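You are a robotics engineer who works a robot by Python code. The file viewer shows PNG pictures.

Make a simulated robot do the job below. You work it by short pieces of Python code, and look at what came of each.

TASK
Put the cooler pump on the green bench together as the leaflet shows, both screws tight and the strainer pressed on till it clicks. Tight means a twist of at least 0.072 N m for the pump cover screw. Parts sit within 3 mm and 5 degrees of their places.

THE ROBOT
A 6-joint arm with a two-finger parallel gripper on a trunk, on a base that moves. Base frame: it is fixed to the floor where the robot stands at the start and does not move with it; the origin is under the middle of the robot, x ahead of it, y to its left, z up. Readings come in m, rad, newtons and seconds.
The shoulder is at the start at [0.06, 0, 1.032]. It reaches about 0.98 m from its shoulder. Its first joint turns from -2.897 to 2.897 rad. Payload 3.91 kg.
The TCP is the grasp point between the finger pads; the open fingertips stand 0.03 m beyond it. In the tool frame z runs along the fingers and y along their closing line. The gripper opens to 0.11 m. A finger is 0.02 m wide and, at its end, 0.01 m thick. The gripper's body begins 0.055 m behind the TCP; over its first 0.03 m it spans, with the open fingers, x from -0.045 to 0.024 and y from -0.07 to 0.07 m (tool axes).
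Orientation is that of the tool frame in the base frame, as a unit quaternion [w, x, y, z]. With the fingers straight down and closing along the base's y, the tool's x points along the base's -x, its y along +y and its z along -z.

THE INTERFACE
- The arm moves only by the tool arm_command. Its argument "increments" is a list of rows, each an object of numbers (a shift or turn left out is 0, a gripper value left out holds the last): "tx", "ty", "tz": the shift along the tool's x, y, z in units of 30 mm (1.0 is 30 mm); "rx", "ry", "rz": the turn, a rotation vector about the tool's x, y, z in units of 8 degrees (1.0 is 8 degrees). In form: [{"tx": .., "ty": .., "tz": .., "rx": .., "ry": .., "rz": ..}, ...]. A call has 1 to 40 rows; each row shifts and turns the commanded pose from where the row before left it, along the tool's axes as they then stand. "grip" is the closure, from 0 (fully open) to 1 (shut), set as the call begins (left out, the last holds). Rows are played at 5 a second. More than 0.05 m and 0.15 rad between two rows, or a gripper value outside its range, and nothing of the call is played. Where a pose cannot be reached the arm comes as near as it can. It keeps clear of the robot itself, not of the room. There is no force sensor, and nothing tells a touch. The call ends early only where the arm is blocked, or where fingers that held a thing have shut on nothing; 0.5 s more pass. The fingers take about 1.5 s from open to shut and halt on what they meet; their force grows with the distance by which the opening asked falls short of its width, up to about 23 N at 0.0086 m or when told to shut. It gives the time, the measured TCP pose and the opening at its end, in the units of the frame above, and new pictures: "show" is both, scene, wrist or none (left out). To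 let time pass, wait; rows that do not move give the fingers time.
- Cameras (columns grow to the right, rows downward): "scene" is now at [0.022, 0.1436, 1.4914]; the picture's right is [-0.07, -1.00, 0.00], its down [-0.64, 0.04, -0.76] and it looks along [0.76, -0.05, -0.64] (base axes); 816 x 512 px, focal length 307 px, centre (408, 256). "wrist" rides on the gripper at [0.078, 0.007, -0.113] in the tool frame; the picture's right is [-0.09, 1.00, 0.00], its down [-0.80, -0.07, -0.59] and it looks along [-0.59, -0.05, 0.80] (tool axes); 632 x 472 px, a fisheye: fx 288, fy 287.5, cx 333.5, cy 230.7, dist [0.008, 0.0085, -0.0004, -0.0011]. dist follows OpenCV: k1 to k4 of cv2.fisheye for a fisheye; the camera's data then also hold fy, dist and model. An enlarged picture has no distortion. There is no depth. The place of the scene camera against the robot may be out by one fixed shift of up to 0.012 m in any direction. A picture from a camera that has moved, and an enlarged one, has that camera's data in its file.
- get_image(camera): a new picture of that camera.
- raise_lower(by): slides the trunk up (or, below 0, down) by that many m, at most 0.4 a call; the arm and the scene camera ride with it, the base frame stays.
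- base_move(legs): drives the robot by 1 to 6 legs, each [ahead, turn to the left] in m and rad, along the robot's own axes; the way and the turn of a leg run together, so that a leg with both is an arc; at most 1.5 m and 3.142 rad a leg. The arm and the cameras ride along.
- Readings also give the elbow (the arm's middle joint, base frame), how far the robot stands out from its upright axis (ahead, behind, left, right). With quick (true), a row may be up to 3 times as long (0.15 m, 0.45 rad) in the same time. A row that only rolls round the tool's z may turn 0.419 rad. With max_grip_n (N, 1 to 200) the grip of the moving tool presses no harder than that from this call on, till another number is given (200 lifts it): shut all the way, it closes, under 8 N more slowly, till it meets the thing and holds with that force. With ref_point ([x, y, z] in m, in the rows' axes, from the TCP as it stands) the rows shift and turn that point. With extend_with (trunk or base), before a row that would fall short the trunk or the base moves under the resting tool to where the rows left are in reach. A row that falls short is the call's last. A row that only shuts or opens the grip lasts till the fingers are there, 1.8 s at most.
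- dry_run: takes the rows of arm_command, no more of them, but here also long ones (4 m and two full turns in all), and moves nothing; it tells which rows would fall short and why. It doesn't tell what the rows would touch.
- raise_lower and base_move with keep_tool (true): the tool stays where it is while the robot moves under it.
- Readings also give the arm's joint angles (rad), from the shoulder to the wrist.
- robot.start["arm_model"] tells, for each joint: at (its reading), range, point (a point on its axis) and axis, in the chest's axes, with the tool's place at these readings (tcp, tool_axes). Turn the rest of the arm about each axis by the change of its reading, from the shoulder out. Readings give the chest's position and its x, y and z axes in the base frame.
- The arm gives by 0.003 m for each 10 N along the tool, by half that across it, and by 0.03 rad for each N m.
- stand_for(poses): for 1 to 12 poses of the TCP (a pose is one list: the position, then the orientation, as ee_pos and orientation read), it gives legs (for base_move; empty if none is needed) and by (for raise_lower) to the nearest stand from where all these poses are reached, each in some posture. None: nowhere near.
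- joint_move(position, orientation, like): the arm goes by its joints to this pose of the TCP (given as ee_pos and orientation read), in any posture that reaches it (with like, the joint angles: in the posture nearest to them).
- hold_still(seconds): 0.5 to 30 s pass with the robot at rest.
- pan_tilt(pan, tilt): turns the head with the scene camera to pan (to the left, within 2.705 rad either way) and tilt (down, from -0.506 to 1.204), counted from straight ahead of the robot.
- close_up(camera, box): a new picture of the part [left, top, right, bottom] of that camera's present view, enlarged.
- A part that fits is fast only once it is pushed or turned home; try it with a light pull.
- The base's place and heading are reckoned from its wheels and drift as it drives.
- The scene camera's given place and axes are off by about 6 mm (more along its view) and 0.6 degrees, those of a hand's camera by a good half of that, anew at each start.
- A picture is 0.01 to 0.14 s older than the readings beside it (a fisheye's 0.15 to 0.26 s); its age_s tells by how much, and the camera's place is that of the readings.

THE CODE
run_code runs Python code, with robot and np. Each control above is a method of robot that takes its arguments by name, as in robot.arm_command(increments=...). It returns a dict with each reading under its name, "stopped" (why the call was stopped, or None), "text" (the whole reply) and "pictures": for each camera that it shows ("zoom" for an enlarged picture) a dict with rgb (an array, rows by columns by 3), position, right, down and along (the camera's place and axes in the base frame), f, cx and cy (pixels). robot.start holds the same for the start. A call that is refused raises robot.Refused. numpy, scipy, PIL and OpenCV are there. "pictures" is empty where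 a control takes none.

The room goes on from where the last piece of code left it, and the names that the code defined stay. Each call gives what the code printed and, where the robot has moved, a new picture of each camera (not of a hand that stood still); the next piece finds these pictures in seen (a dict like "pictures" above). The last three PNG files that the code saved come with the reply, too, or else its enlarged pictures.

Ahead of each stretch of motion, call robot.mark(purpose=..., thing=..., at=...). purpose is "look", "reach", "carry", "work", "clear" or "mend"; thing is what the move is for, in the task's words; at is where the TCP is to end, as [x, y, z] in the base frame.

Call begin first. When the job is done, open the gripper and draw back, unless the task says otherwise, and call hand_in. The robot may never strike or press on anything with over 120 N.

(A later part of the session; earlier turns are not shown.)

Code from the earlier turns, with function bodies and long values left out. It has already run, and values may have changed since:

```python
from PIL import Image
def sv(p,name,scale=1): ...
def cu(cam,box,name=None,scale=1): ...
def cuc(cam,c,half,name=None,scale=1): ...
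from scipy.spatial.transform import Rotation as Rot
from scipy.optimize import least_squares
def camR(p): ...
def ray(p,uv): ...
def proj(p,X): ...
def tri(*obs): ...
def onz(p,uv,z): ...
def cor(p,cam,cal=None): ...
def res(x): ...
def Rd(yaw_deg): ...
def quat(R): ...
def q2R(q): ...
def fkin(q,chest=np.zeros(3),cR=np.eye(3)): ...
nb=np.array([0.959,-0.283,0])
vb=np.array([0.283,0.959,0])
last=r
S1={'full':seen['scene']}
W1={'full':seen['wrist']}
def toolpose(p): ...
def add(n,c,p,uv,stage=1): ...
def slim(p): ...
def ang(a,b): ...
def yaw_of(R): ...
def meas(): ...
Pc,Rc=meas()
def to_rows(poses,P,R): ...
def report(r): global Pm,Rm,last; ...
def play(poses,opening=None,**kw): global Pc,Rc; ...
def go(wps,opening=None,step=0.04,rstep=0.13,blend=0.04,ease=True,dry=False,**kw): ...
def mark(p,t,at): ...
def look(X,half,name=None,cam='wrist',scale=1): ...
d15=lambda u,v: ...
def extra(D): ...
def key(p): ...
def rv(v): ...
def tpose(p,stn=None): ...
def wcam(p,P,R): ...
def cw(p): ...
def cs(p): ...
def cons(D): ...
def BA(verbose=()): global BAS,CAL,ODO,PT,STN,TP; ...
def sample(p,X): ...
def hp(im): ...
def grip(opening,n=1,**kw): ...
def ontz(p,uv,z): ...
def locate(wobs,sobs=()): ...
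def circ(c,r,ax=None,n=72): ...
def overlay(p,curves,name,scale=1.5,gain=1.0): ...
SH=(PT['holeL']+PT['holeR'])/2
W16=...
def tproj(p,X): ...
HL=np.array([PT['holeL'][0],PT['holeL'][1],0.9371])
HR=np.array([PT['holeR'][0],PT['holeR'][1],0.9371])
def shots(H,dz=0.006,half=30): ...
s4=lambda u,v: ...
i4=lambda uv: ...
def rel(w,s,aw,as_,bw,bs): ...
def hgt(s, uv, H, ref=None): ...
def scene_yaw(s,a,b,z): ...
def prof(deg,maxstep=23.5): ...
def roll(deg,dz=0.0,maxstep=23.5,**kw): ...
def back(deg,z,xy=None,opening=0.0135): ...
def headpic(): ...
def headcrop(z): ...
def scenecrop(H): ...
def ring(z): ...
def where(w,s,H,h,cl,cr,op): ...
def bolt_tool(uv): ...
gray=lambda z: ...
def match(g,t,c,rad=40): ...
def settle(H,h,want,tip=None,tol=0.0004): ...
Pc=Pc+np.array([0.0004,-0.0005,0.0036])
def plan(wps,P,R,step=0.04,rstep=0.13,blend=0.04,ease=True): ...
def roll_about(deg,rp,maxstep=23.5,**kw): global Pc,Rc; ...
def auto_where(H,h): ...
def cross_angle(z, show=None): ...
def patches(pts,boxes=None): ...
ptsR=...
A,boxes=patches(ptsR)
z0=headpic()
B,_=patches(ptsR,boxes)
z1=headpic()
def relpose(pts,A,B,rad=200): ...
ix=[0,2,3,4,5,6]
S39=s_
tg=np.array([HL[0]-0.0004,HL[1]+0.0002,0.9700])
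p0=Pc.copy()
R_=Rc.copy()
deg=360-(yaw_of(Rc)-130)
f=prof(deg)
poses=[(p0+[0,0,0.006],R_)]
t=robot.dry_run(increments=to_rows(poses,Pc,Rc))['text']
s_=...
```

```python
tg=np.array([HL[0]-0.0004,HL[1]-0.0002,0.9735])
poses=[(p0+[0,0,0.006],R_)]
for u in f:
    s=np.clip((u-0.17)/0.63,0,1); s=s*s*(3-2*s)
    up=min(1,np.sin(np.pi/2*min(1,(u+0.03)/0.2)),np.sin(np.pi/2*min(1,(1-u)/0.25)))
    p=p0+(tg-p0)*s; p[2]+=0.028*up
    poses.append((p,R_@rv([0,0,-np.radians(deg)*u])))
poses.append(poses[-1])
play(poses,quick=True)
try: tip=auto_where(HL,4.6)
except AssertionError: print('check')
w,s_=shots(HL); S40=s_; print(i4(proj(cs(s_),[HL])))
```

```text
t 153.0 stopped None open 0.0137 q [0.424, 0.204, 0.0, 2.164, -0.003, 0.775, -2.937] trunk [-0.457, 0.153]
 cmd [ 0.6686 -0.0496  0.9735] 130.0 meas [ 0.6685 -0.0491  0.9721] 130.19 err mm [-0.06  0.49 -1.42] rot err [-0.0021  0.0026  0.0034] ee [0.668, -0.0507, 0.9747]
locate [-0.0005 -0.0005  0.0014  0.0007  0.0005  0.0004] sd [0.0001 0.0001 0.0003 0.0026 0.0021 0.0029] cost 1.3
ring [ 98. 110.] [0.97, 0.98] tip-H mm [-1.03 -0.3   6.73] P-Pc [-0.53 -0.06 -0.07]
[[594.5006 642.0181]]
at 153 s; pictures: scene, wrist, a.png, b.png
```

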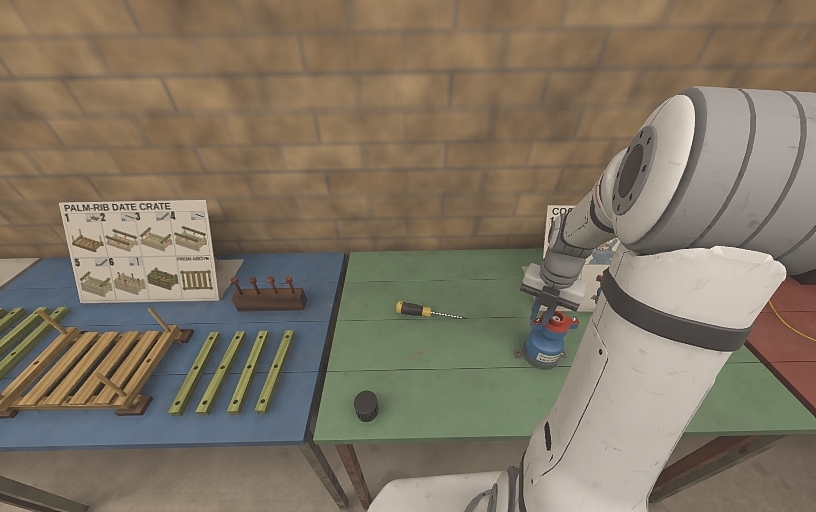

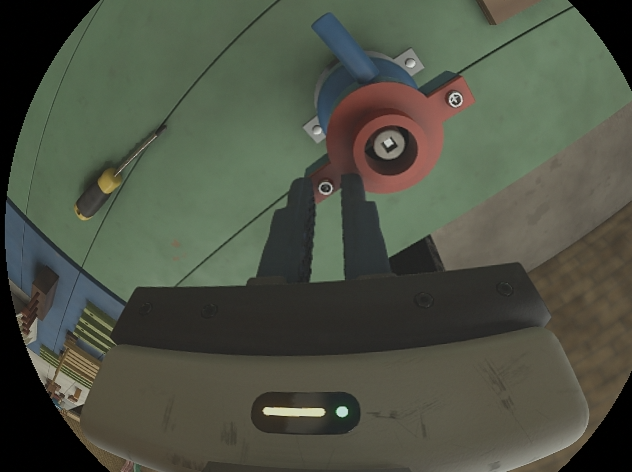

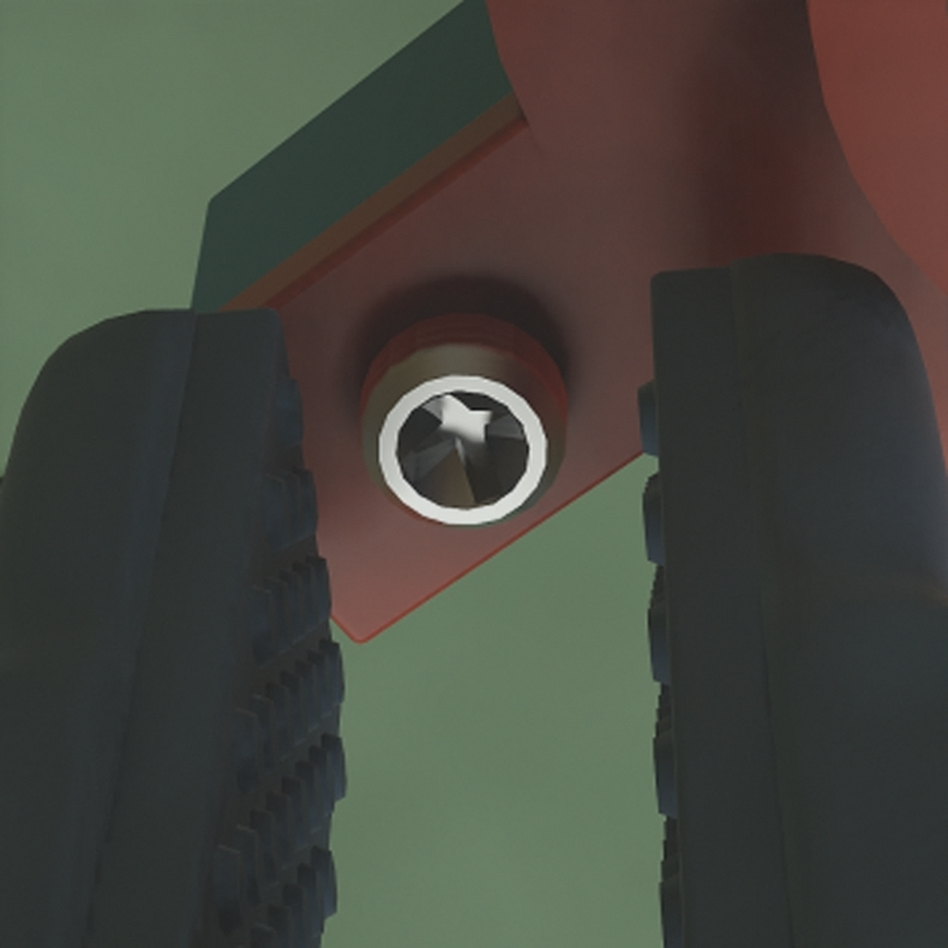

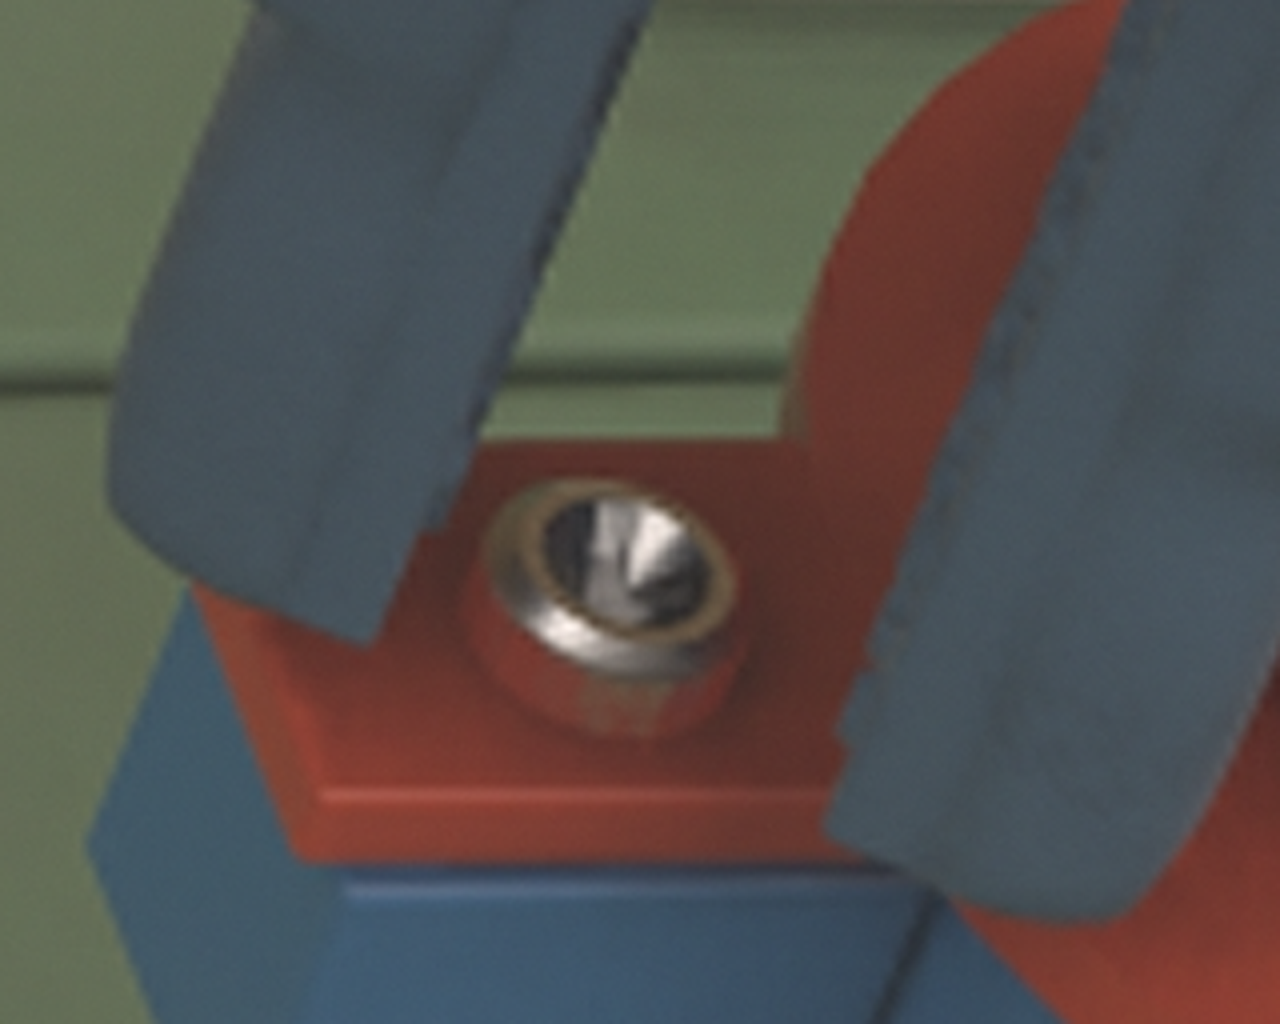

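```python
d=np.array([0,0,0.0011])-tip
play([(Pc+d*[0.8,0.8,0.5],Rc),(Pc+d*[0.8,0.8,0.95],Rc)]); tip=auto_where(HL,4.6)
tip=settle(HL,4.6,0.0011,tip,tol=0.0005)
mark('work','pump cover screw',Pc)
r=grip(0.0,max_grip_n=200); assert r['opening']>0.006
za=headpic(); roll(150); zb=headpic()
play([(Pc,Rc@rv([0,0,np.radians(a)])) for a in (6,13,19,20,20)]); zc=headpic()
Image.fromarray(np.hstack([np.clip(headcrop(z)*1.3,0,255).astype(np.uint8) for z in (za,zb,zc)])).resize((1500,500),Image.LANCZOS).save('c.png')
w,s_=shots(HL)
```

```text
t 153.9 stopped None open 0.0137 q [0.422, 0.215, 0.0, 2.166, -0.003, 0.761, -2.934] trunk [-0.457, 0.153]
 cmd [ 0.6694 -0.0494  0.9682] 130.0 meas [ 0.6694 -0.0491  0.9683] 130.07 err mm [0.01 0.24 0.2 ] rot err [-0.0022  0.0022  0.0012] ee [0.6696, -0.0501, 0.9682]
locate [-0.     -0.0007  0.0001  0.0006 -0.0007  0.0004] sd [0.0001 0.0001 0.0003 0.0026 0.0022 0.0029] cost 0.3
ring [ 99. 114.] [0.97, 0.96] tip-H mm [ 0.34 -0.45  1.7 ] P-Pc [-0.03 -0.44  0.25]
t 154.2 stopped None open 0.0137 q [0.422, 0.215, 0.0, 2.166, -0.003, 0.761, -2.934] trunk [-0.457, 0.153]
 cmd [ 0.6692 -0.0491  0.9676] 130.0 meas [ 0.6694 -0.0491  0.9681] 130.06 err mm [ 0.25 -0.07  0.43] rot err [-0.0022  0.0022  0.0011] ee [0.6696, -0.0501, 0.9679]
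locate [ 0.     -0.0007  0.0001  0.0009 -0.0011  0.0004] sd [0.0001 0.0001 0.0003 0.0026 0.0022 0.0029] cost 0.5
ring [100. 114.] [0.97, 0.99] tip-H mm [ 0.41 -0.44  1.44] P-Pc [ 0.26 -0.76  0.52]
t 155.0 stopped None open 0.0079 q [0.422, 0.215, 0.0, 2.166, -0.005, 0.761, -2.934] trunk [-0.457, 0.153]
 cmd [ 0.6692 -0.0491  0.9676] 130.0 meas [ 0.6695 -0.0492  0.9679] 130.05 err mm [ 0.34 -0.18  0.23] rot err [-0.0023  0.0024  0.0009] ee [0.6696, -0.0501, 0.9677]
t 157.2 stopped None open 0.0079 q [0.426, 0.216, 0.0, 2.164, 0.002, 0.761, -0.321] trunk [-0.457, 0.153]
 cmd [ 0.6692 -0.0491  0.9676] -20.0 meas [ 0.6686 -0.0497  0.9673] -19.96 err mm [-0.54 -0.59 -0.37] rot err [0.0008 0.0001 0.0007] ee [0.6683, -0.0496, 0.9669]
t 158.4 stopped None open 0.0078 q [0.424, 0.215, 0.0, 2.168, -0.002, 0.757, 0.031] trunk [-0.457, 0.153]
 cmd [ 0.6692 -0.0491  0.9676] -40.0 meas [ 0.6692 -0.0488  0.9674] -39.96 err mm [ 0.04  0.31 -0.18] rot err [-0.003  -0.0016  0.0007] ee [0.6682, -0.0495, 0.9669]
at 158 s; pictures: scene, wrist, c.png, a.png, b.png
```

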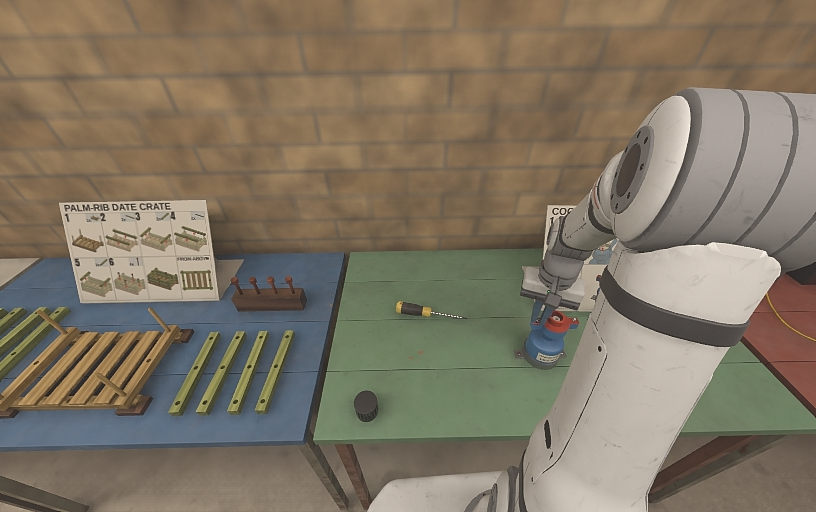

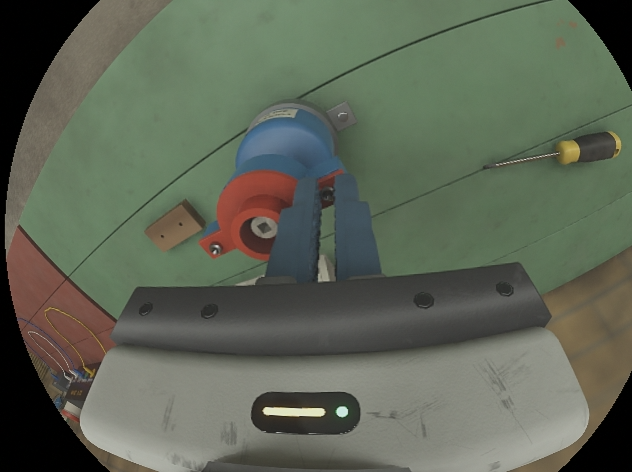

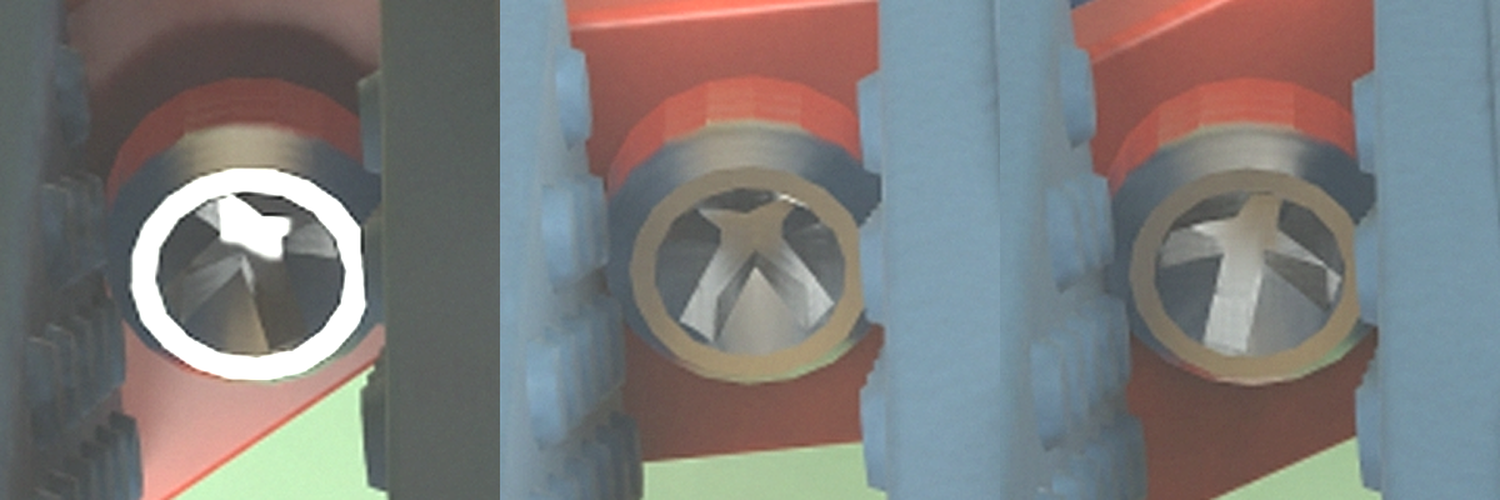

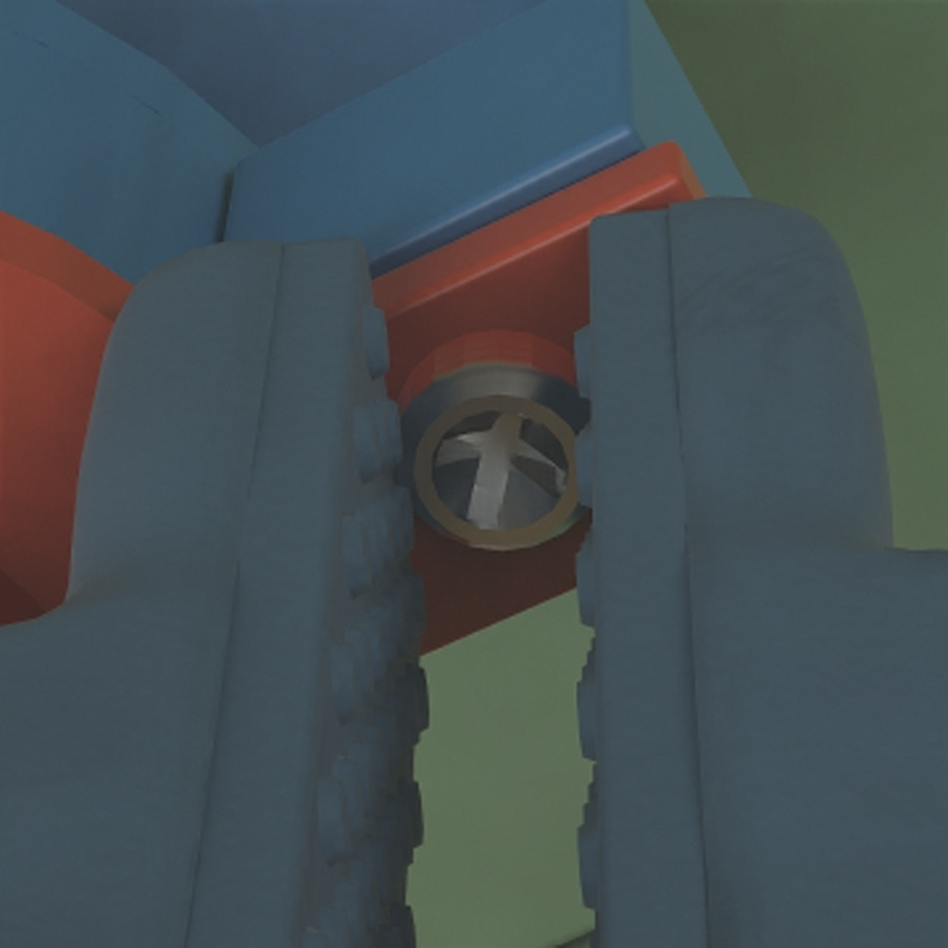

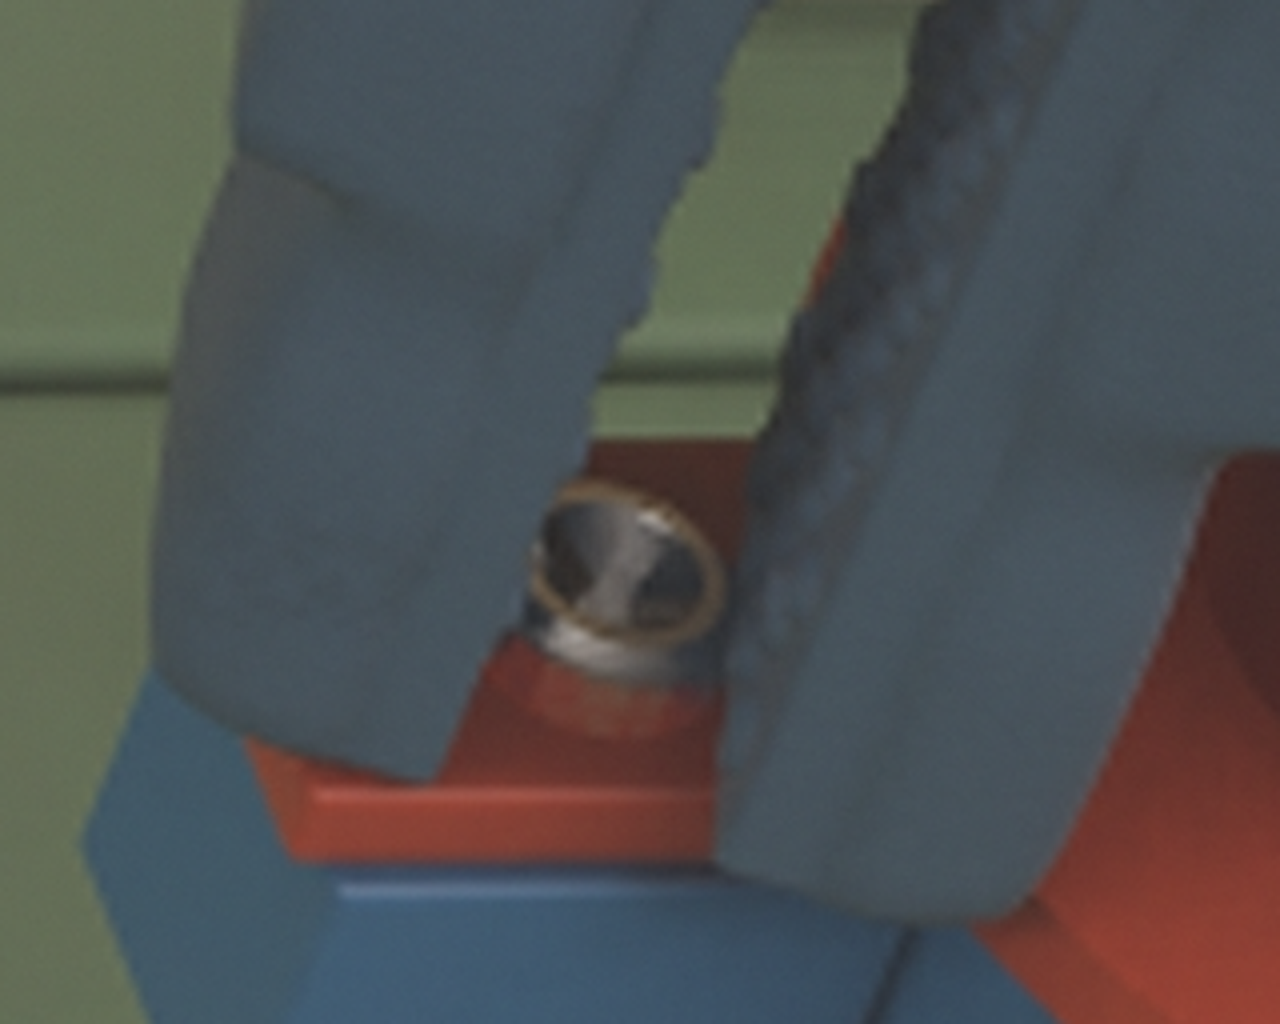

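```python
def slip(z0,z1):
    c=np.round(tproj(z0,[0,0,0.027])[0]).astype(int); t=gray(z0)[c[1]-45:c[1]+46,c[0]-40:c[0]+41]
    uv,q=match(gray(z1),t,c,rad=70); k=(tproj(z0,[0,0,0.028])-tproj(z0,[0,0,0.027]))[0]
    return np.round(uv-c,1),round(q,2),'as mm up',round(float((uv-c)@k/(k@k)),2)
p0=Pc.copy(); s0=look(HL+[0,0,0.006],16,None,'scene')
mark('work','pump cover screw',p0)
play([(p0+[0,0,z],Rc) for z in (0.002,0.004,0.0055,0.0055)])
zd=headpic(); print(slip(zc,zd))
w,s_=shots(HL)
```

```text
t 159.2 stopped None open 0.0078 q [0.422, 0.213, 0.0, 2.168, -0.003, 0.763, 0.033] trunk [-0.457, 0.153]
 cmd [ 0.6692 -0.0491  0.9731] -40.0 meas [ 0.6678 -0.049   0.9682] -40.0 err mm [-1.4   0.11 -4.88] rot err [ 0.0009  0.0037 -0.0001] ee [0.6682, -0.0496, 0.9672]
(array([ 1.1, -0.4]), 0.98, 'as mm up', 0.05)
at 159 s; pictures: scene, wrist, a.png, b.png
```

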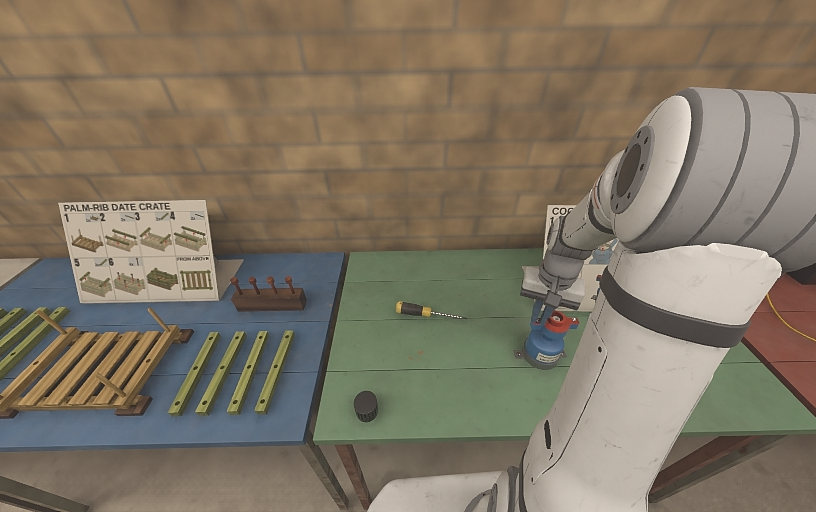

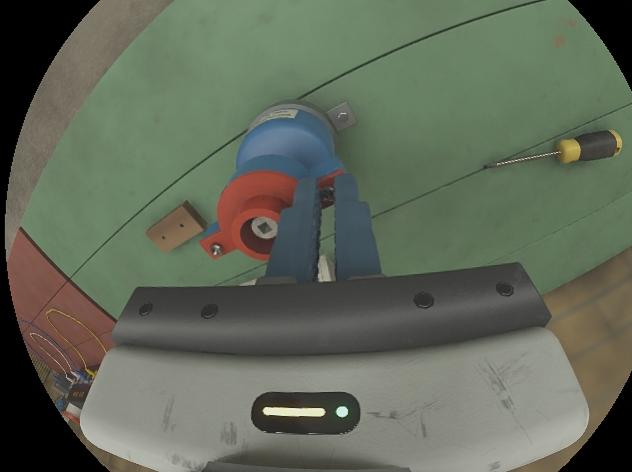

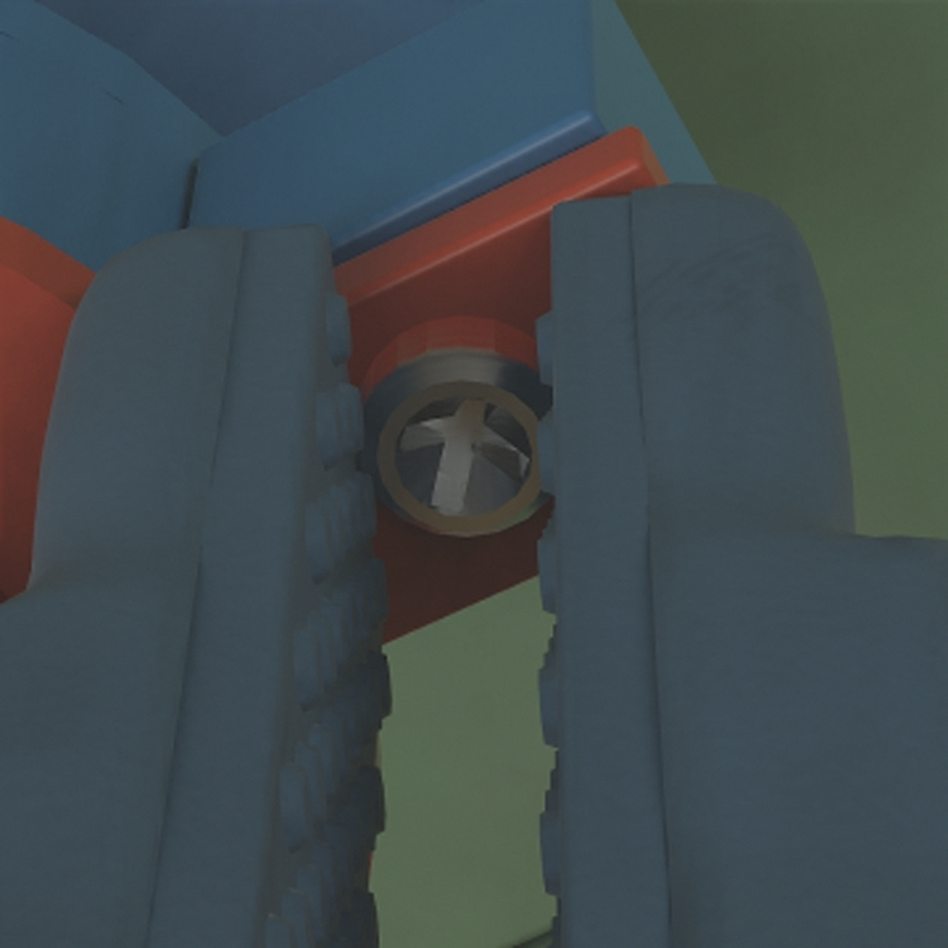

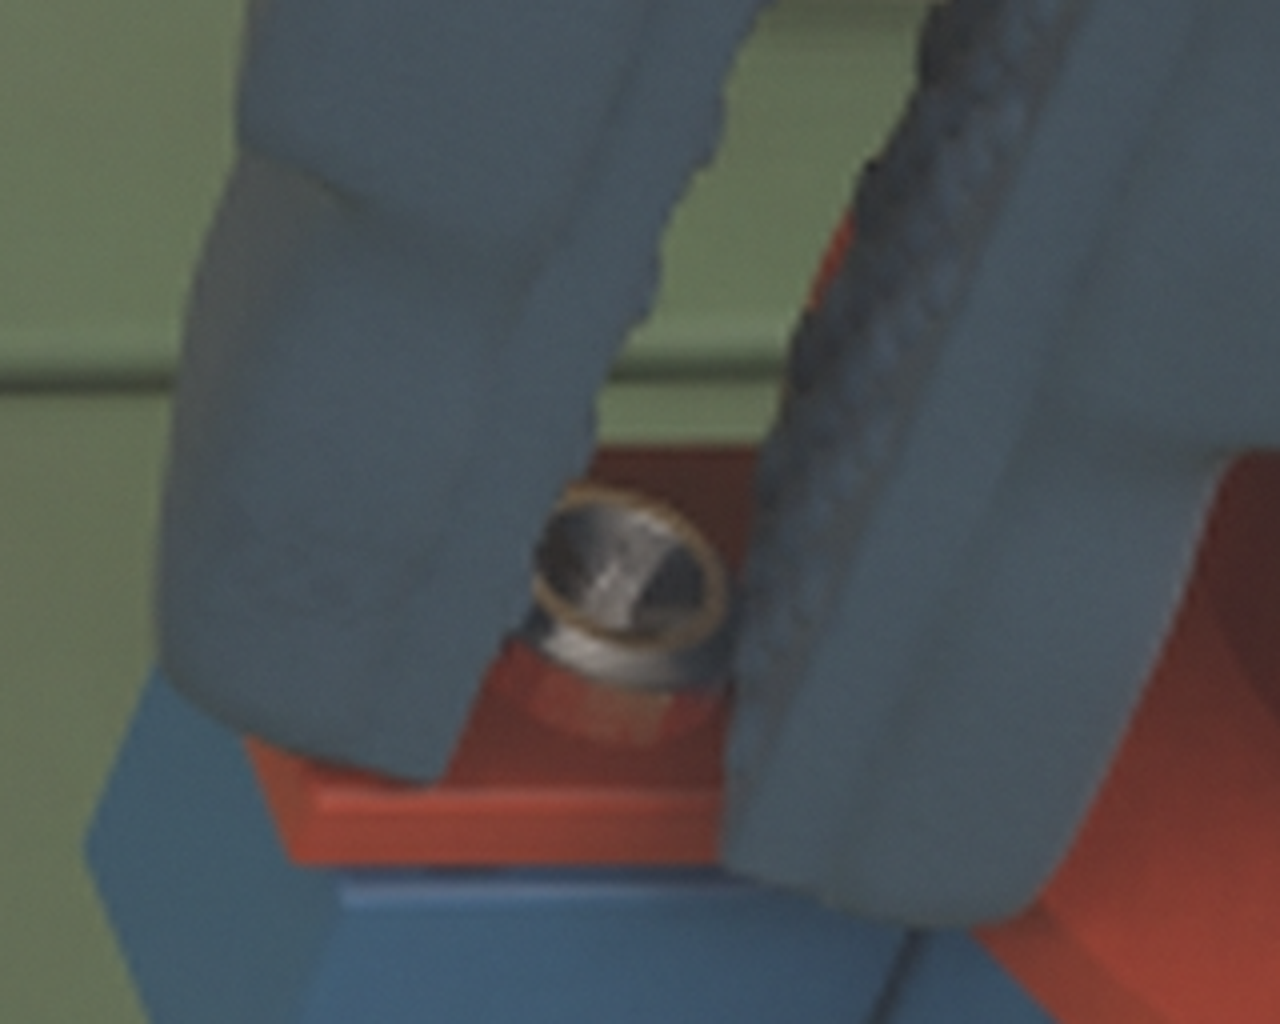

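```python
play([(p0+[0,0,z],Rc) for z in (0.0072,0.0088,0.0088)])
ze=headpic(); print(slip(zc,ze)); sv(ze,'a.png')
```

```text
t 160.3 stopped None open 0.0002 q [0.426, 0.199, 0.0, 2.159, 0.002, 0.782, 0.026] trunk [-0.457, 0.153]
 cmd [ 0.6692 -0.0491  0.9764] -40.0 meas [ 0.6675 -0.0489  0.9769] -39.91 err mm [-1.62  0.22  0.44] rot err [ 0.0002 -0.0015  0.0016] ee [0.6688, -0.0503, 0.9775]
(array([ 53.4, -46.5]), 0.32, 'as mm up', 6.16)
at 160 s; pictures: scene, wrist, a.png
```

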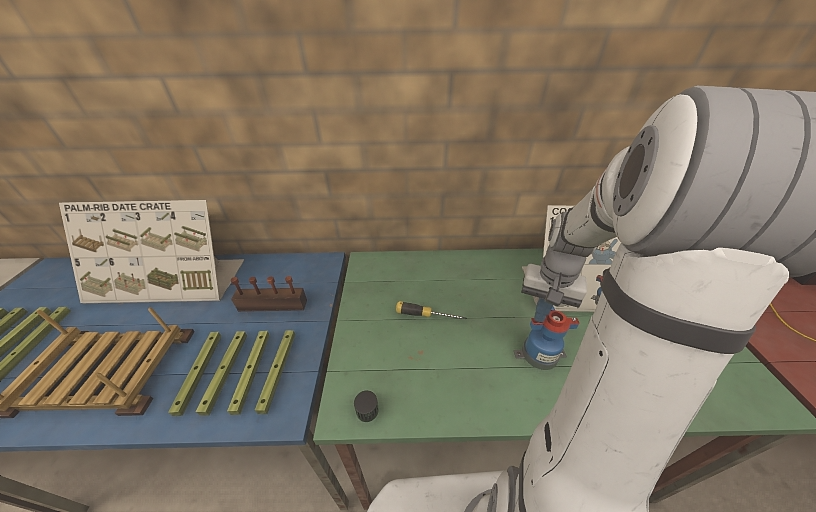

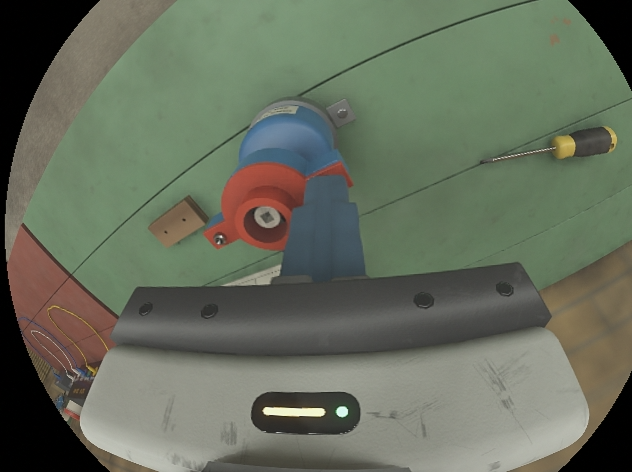

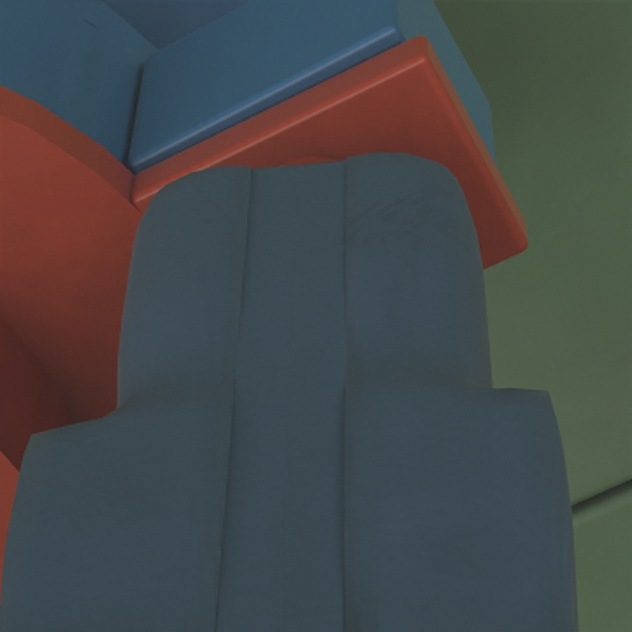

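```python
W41={'sd':cuc('wrist',(548,150),72,'a.png',1.5),'tip':look(PT['sdtip'],14,'b.png',scale=1.5)}
S41={'sd':look(PT['sdhole']*0.75+PT['sdtip']*0.25-[0,0,0.01],16,'c.png','scene',1.5),'tip':look(PT['sdtip'],16,None,'scene'),'pump':look(SH+[0,0,0.005],18,None,'scene')}
print(PT['sdtip'],PT['sdhole'])
```

```text
[0.8146 0.0397 0.8057] [0.9053 0.2071 0.8316]
at 160 s; pictures: a.png, b.png, c.png
```

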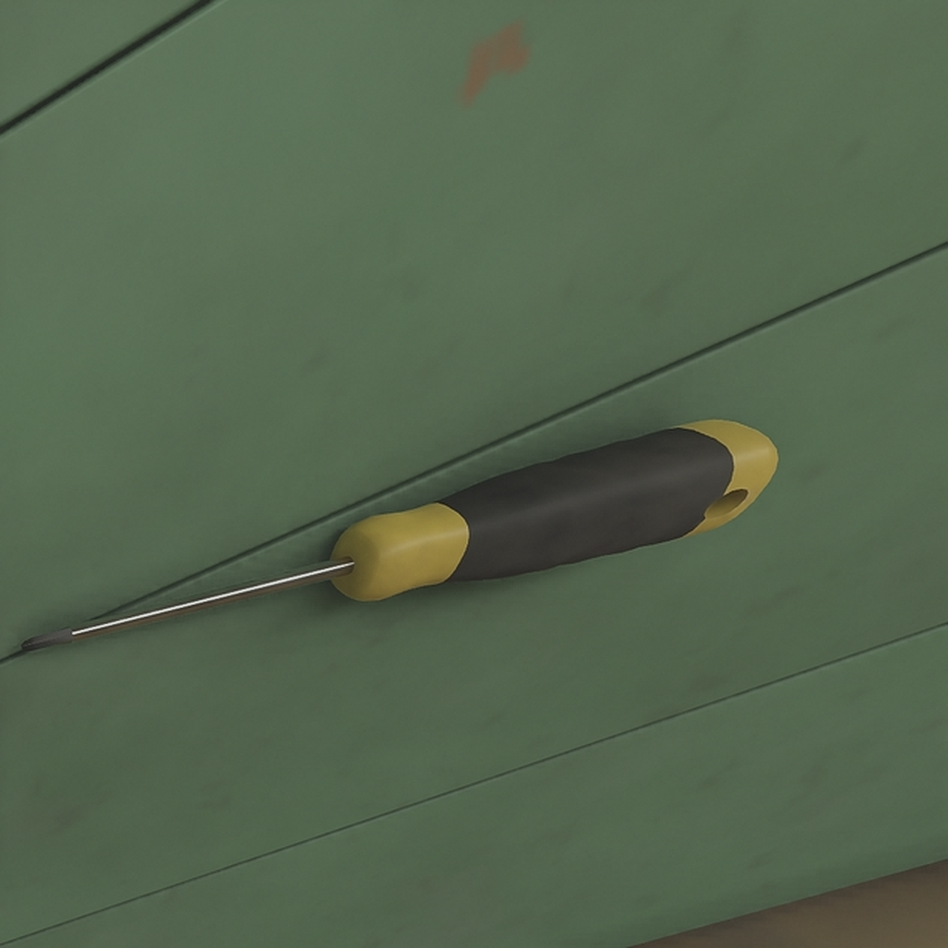

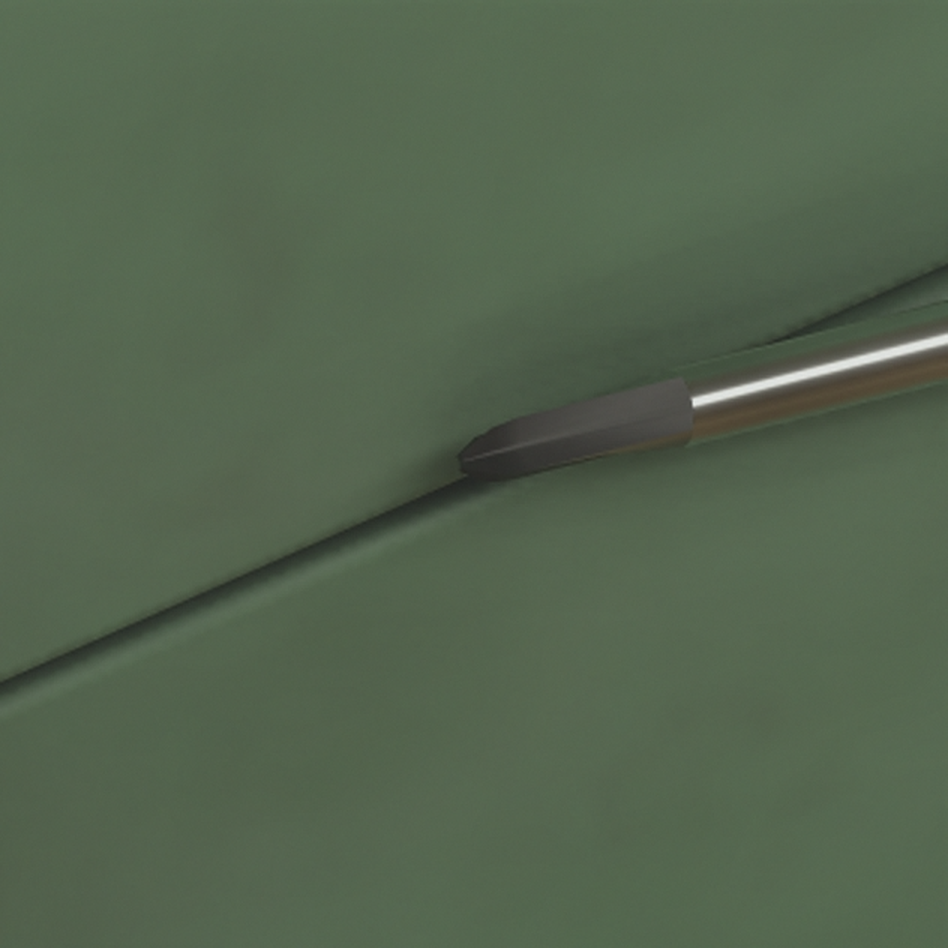

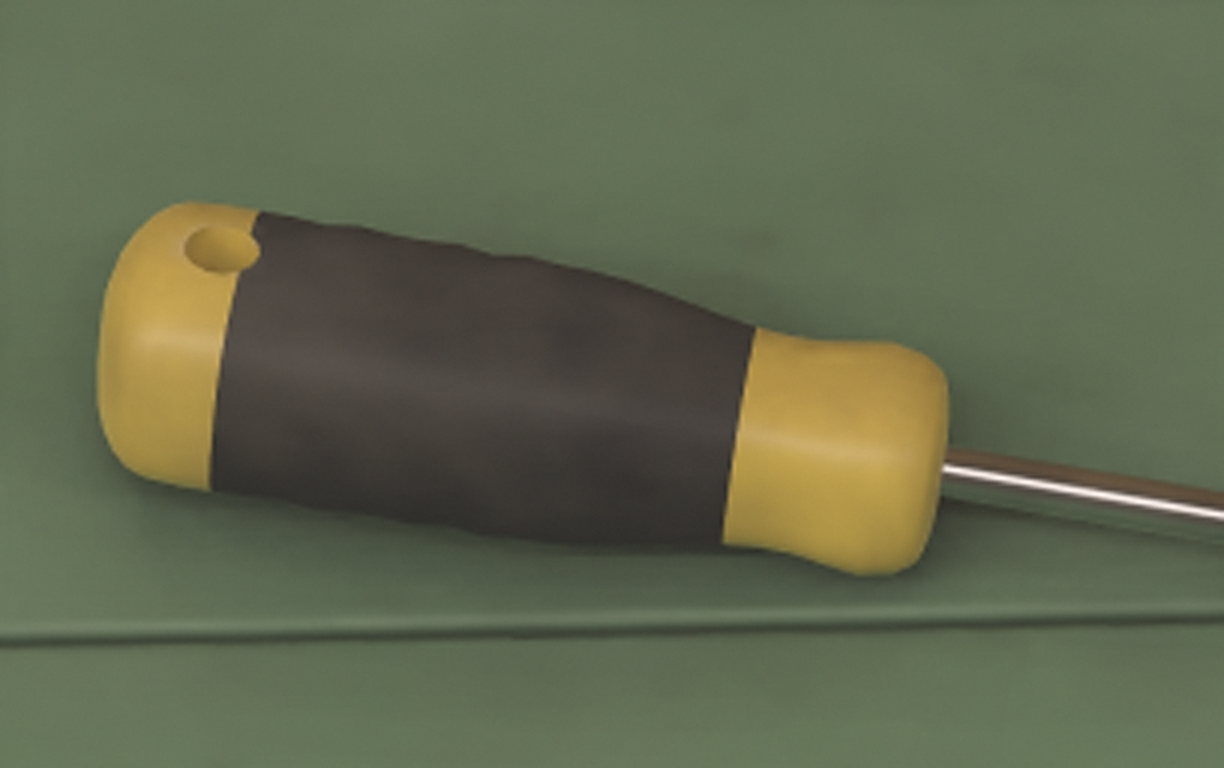

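```python
nk=tri((cw(W41['sd']),d15(347,569)),(cw(W16['sd']),d15(408,481)),(cs(S41['sd']),d15(940,474)),(cw(W1['sd']),(312,324))); print(nk)
tp=tri((cw(W41['tip']),d15(459,465)),(cw(W16['sd']),d15(12,440)),(cs(S1['sd']),(778,333)),(cw(W1['sd']),(34,281))); print(tp)
aS=tp[0]-nk[0]; print(np.linalg.norm(aS)); aS/=np.linalg.norm(aS); print(aS,np.degrees(np.arctan2(aS[1],aS[0])),np.degrees(np.arcsin(aS[2])))
def on_axis(p,uv,O,a):
    o,d=ray(p,uv); n=np.cross(a,d); t=np.linalg.solve(np.array([a,-d,n]).T,o-O); return round(-t[0]*1000,1),round(t[2]*np.linalg.norm(n)*1000,1)
for uv in [(190,202),(260,211),(400,236),(540,258),(650,288),(757,327),(880,341),(98,370),(150,480),(210,490),(400,520),(560,545),(722,545),(870,576)]:
    print(on_axis(cs(S41['sd']),d15(*uv),tp[0],aS),end=' ')
print()
for uv in [(340,290),(384,299),(440,299),(553,315),(589,362),(537,409),(440,391),(375,373),(325,367)]: print(on_axis(cw(W1['sd']),uv,tp[0],aS),end=' ')
print()
for uv in [(443,501),(550,460),(680,428),(690,536),(600,557),(450,581)]: print(on_axis(cw(W41['sd']),d15(*uv),tp[0],aS),end=' ')
Image.fromarray(np.clip(S41['tip']['rgb'][176:336,260:460]*1.8,0,255).astype(np.uint8)).resize((1000,800),Image.LANCZOS).save('a.png')
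sv(S41['pump'],'b.png',1.5)
```

```text
(array([0.8619, 0.1308, 0.8112]), [0.0008, 0.0007, 0.0003, 0.0005])
(array([0.8142, 0.0399, 0.8054]), [0.0012, 0.0006, 0.0004, 0.0003])
0.10282362229823766
[-0.4633 -0.8844 -0.0563] -117.64978180201201 -3.2271255060686657
(np.float64(197.4), np.float64(17.3)) (np.float64(188.8), np.float64(17.6)) (np.float64(171.5), np.float64(17.3)) (np.float64(154.4), np.float64(17.4)) (np.float64(140.7), np.float64(16.0)) (np.float64(127.3), np.float64(13.5)) (np.float64(112.5), np.float64(14.3)) (np.float64(205.1), np.float64(-4.3)) (np.float64(196.6), np.float64(-16.2)) (np.float64(189.3), np.float64(-16.2)) (np.float64(166.1), np.float64(-16.0)) (np.float64(146.6), np.float64(-15.7)) (np.float64(127.5), np.float64(-12.6)) (np.float64(109.5), np.float64(-13.3)) 
(np.float64(110.7), np.float64(-13.6)) (np.float64(127.1), np.float64(-13.0)) (np.float64(147.3), np.float64(-16.1)) (np.float64(189.3), np.float64(-16.8)) (np.float64(205.7), np.float64(-2.2)) (np.float64(189.8), np.float64(17.7)) (np.float64(153.0), np.float64(16.7)) (np.float64(128.1), np.float64(13.9)) (np.float64(109.5), np.float64(14.5)) 
(np.float64(132.1), np.float64(-13.9)) (np.float64(160.9), np.float64(-18.0)) (np.float64(193.9), np.float64(-17.3)) (np.float64(194.3), np.float64(16.4)) (np.float64(171.4), np.float64(16.2)) (np.float64(131.6), np.float64(12.4))
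at 160 s; pictures: a.png, b.png
```

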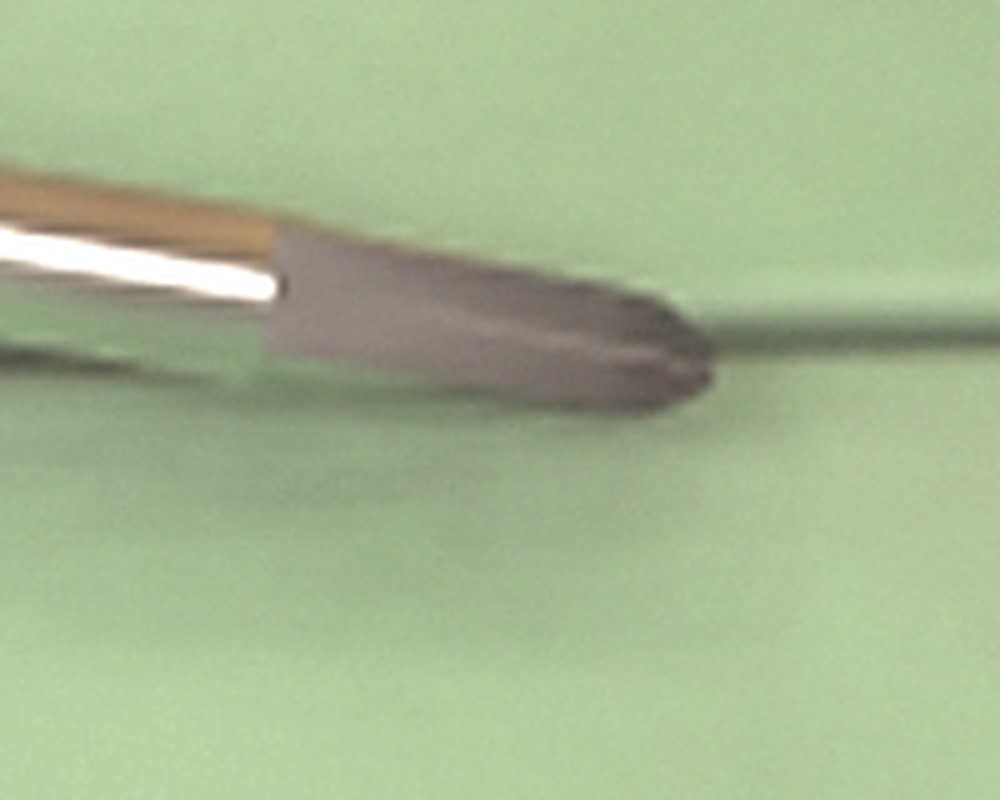

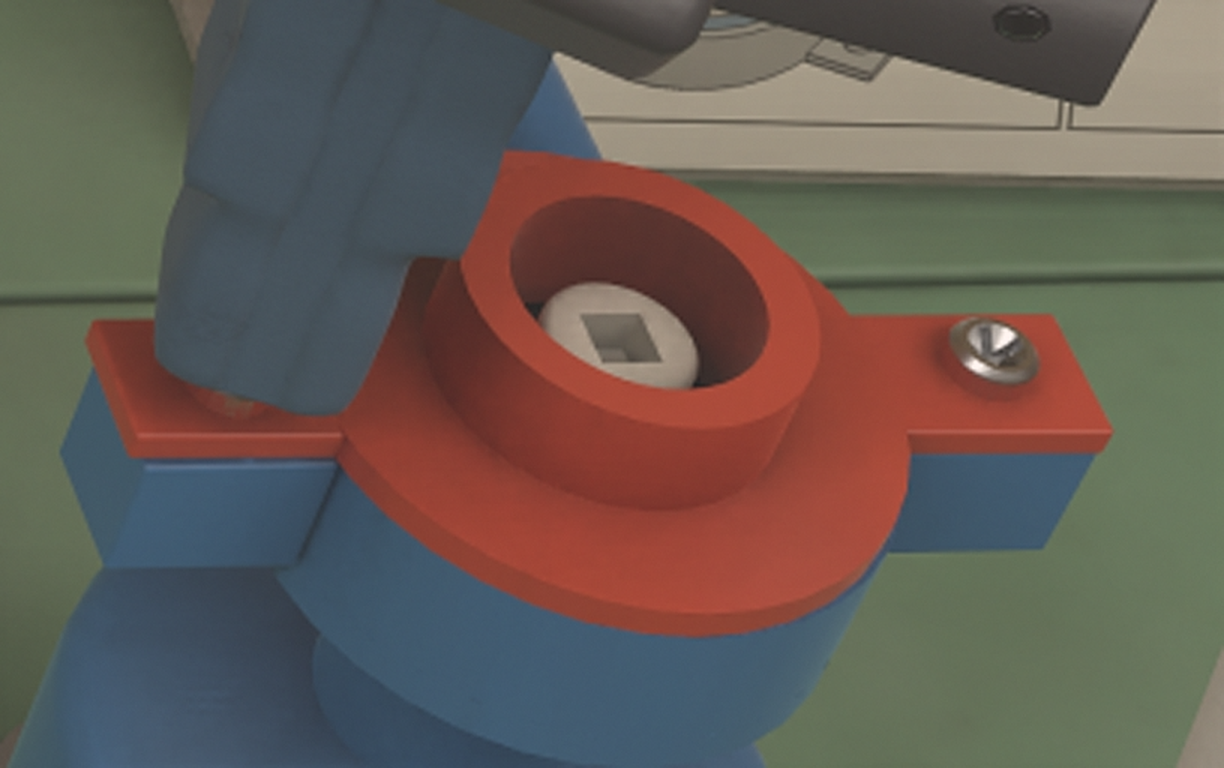

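```python
gam=np.radians(32)
up=np.array([0,0,1.]); nS=up-aS*(aS@up); nS/=np.linalg.norm(nS)
zG=np.cos(gam)*aS-np.sin(gam)*nS; xG=np.sin(gam)*aS+np.cos(gam)*nS; RG=np.array([xG,np.cross(zG,xG),zG]).T
latS=np.cross(up,aS); latS/=np.linalg.norm(latS)
Cg=tp[0]-aS*0.166+[0,0,0.0005]
PG=Cg-zG*0.0235; print(PG,'lowest corner',(PG+RG@[-0.01,0,0.03])[2],'body',(PG+RG@[-0.047,0,-0.055])[2],'wrist',PG-0.205*zG,(PG-0.205*zG)@nb,(PG-0.205*zG)@vb)
for uv,z in (((305,308),0.80),((305,290),0.85),((289,278),0.9)): X=onz(cs(S1['full']),uv,z); print('pegs',X@nb,X@vb)
aT=RG.T@aS; tipT=RG.T@(tp[0]-PG); print(aT,tipT)
def Ruse(hdeg,aT):
    h=np.array([np.cos(np.radians(hdeg)),np.sin(np.radians(hdeg)),0]); a=-up
    hT=np.array([0,0,1.])-aT*aT[2]; hT/=np.linalg.norm(hT)
    return np.array([a,h,np.cross(a,h)]).T@np.array([aT,hT,np.cross(aT,hT)])
chest=np.array(last['chest position']); cR=np.array(last['chest axes']).T
def ik(P,R,q0):
    def res(q):
        p,r,_=fkin(q,chest,cR); return np.r_[p-P,0.3*Rot.from_matrix(r@R.T).as_rotvec(),q[2]]
    s=least_squares(res,q0); return s.x,s.cost
q=np.array(last['joint angles'])
wps=[(Pc+[0.005,0.01,0.04],Rd(-30)),(PG+[0,0,0.075],RG),(PG+[0,0,0.03],RG)]
ps=plan(wps,Pc,Rc,blend=0.05)
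for P,R in ps: q,c=ik(P,R,q)
print(len(ps),q,c); go(wps+[(PG,RG)],dry=True,blend=0.05)
for H in (HL,HR):
    for hd in (110,62,20,-20):
        R=Ruse(hd,aT); P=H+[0,0,0.002]-R@tipT; q2=q.copy()
        for Pp,Rp in plan([(PG+[0,0,0.15],RG),(P,R)],PG,RG): q2,c=ik(Pp,Rp,q2)
        print(hd,P,q2,round(c,8))
```

```text
[0.9001 0.2037 0.8288] lowest corner 0.8033213904169507 body 0.8221267543838253 wrist [0.9778 0.352  0.947 ] 0.8380749097757993 0.6142844115268686
pegs 0.8281129224198917 0.7421354623508631
pegs 0.8539892543422162 0.7367654333519457
pegs 0.8543049830546721 0.7705880228595592
[ 0.5299 -0.      0.848 ] [0.0876 0.     0.1646]
20 [-0.4812  1.0074  0.      1.3599 -0.6616  1.5352 -0.5537] 7.809334553749766e-24
DRY 20 every row is in reach
110 [ 0.6734 -0.0616  1.1251] [ 0.5493  0.3004  0.      1.6596  0.2239  1.6954 -2.7432] 0.0
62 [ 0.6629 -0.0609  1.1251] [ 0.6979  0.1363  0.      1.881   0.5034  1.4132 -2.1776] 0.0
20 [ 0.6568 -0.0539  1.1251] [ 0.719  -0.0718 -0.      2.1192  0.6375  1.0361 -1.6286] 0.0
-20 [ 0.6568 -0.045   1.1251] [ 0.5548 -0.2363 -0.      2.2723  0.4     0.6319 -0.7168] 0.0
110 [ 0.6497 -0.1402  1.1251] [ 0.6795  0.4082 -0.      1.4996  0.1597  1.7698 -2.8541] 0.0
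62 [ 0.6392 -0.1394  1.1251] [ 0.8303  0.2636  0.      1.7116  0.4585  1.5063 -2.2657] 0.0
20 [ 0.6331 -0.1324  1.1251] [ 0.8763  0.0635  0.      1.9698  0.6221  1.1301 -1.7475] 0.0
-20 [ 0.6331 -0.1236  1.1251] [ 0.7689 -0.1139 -0.      2.1613  0.5257  0.7075 -1.0005] 0.0
at 160 s; pictures: scene, wrist
```

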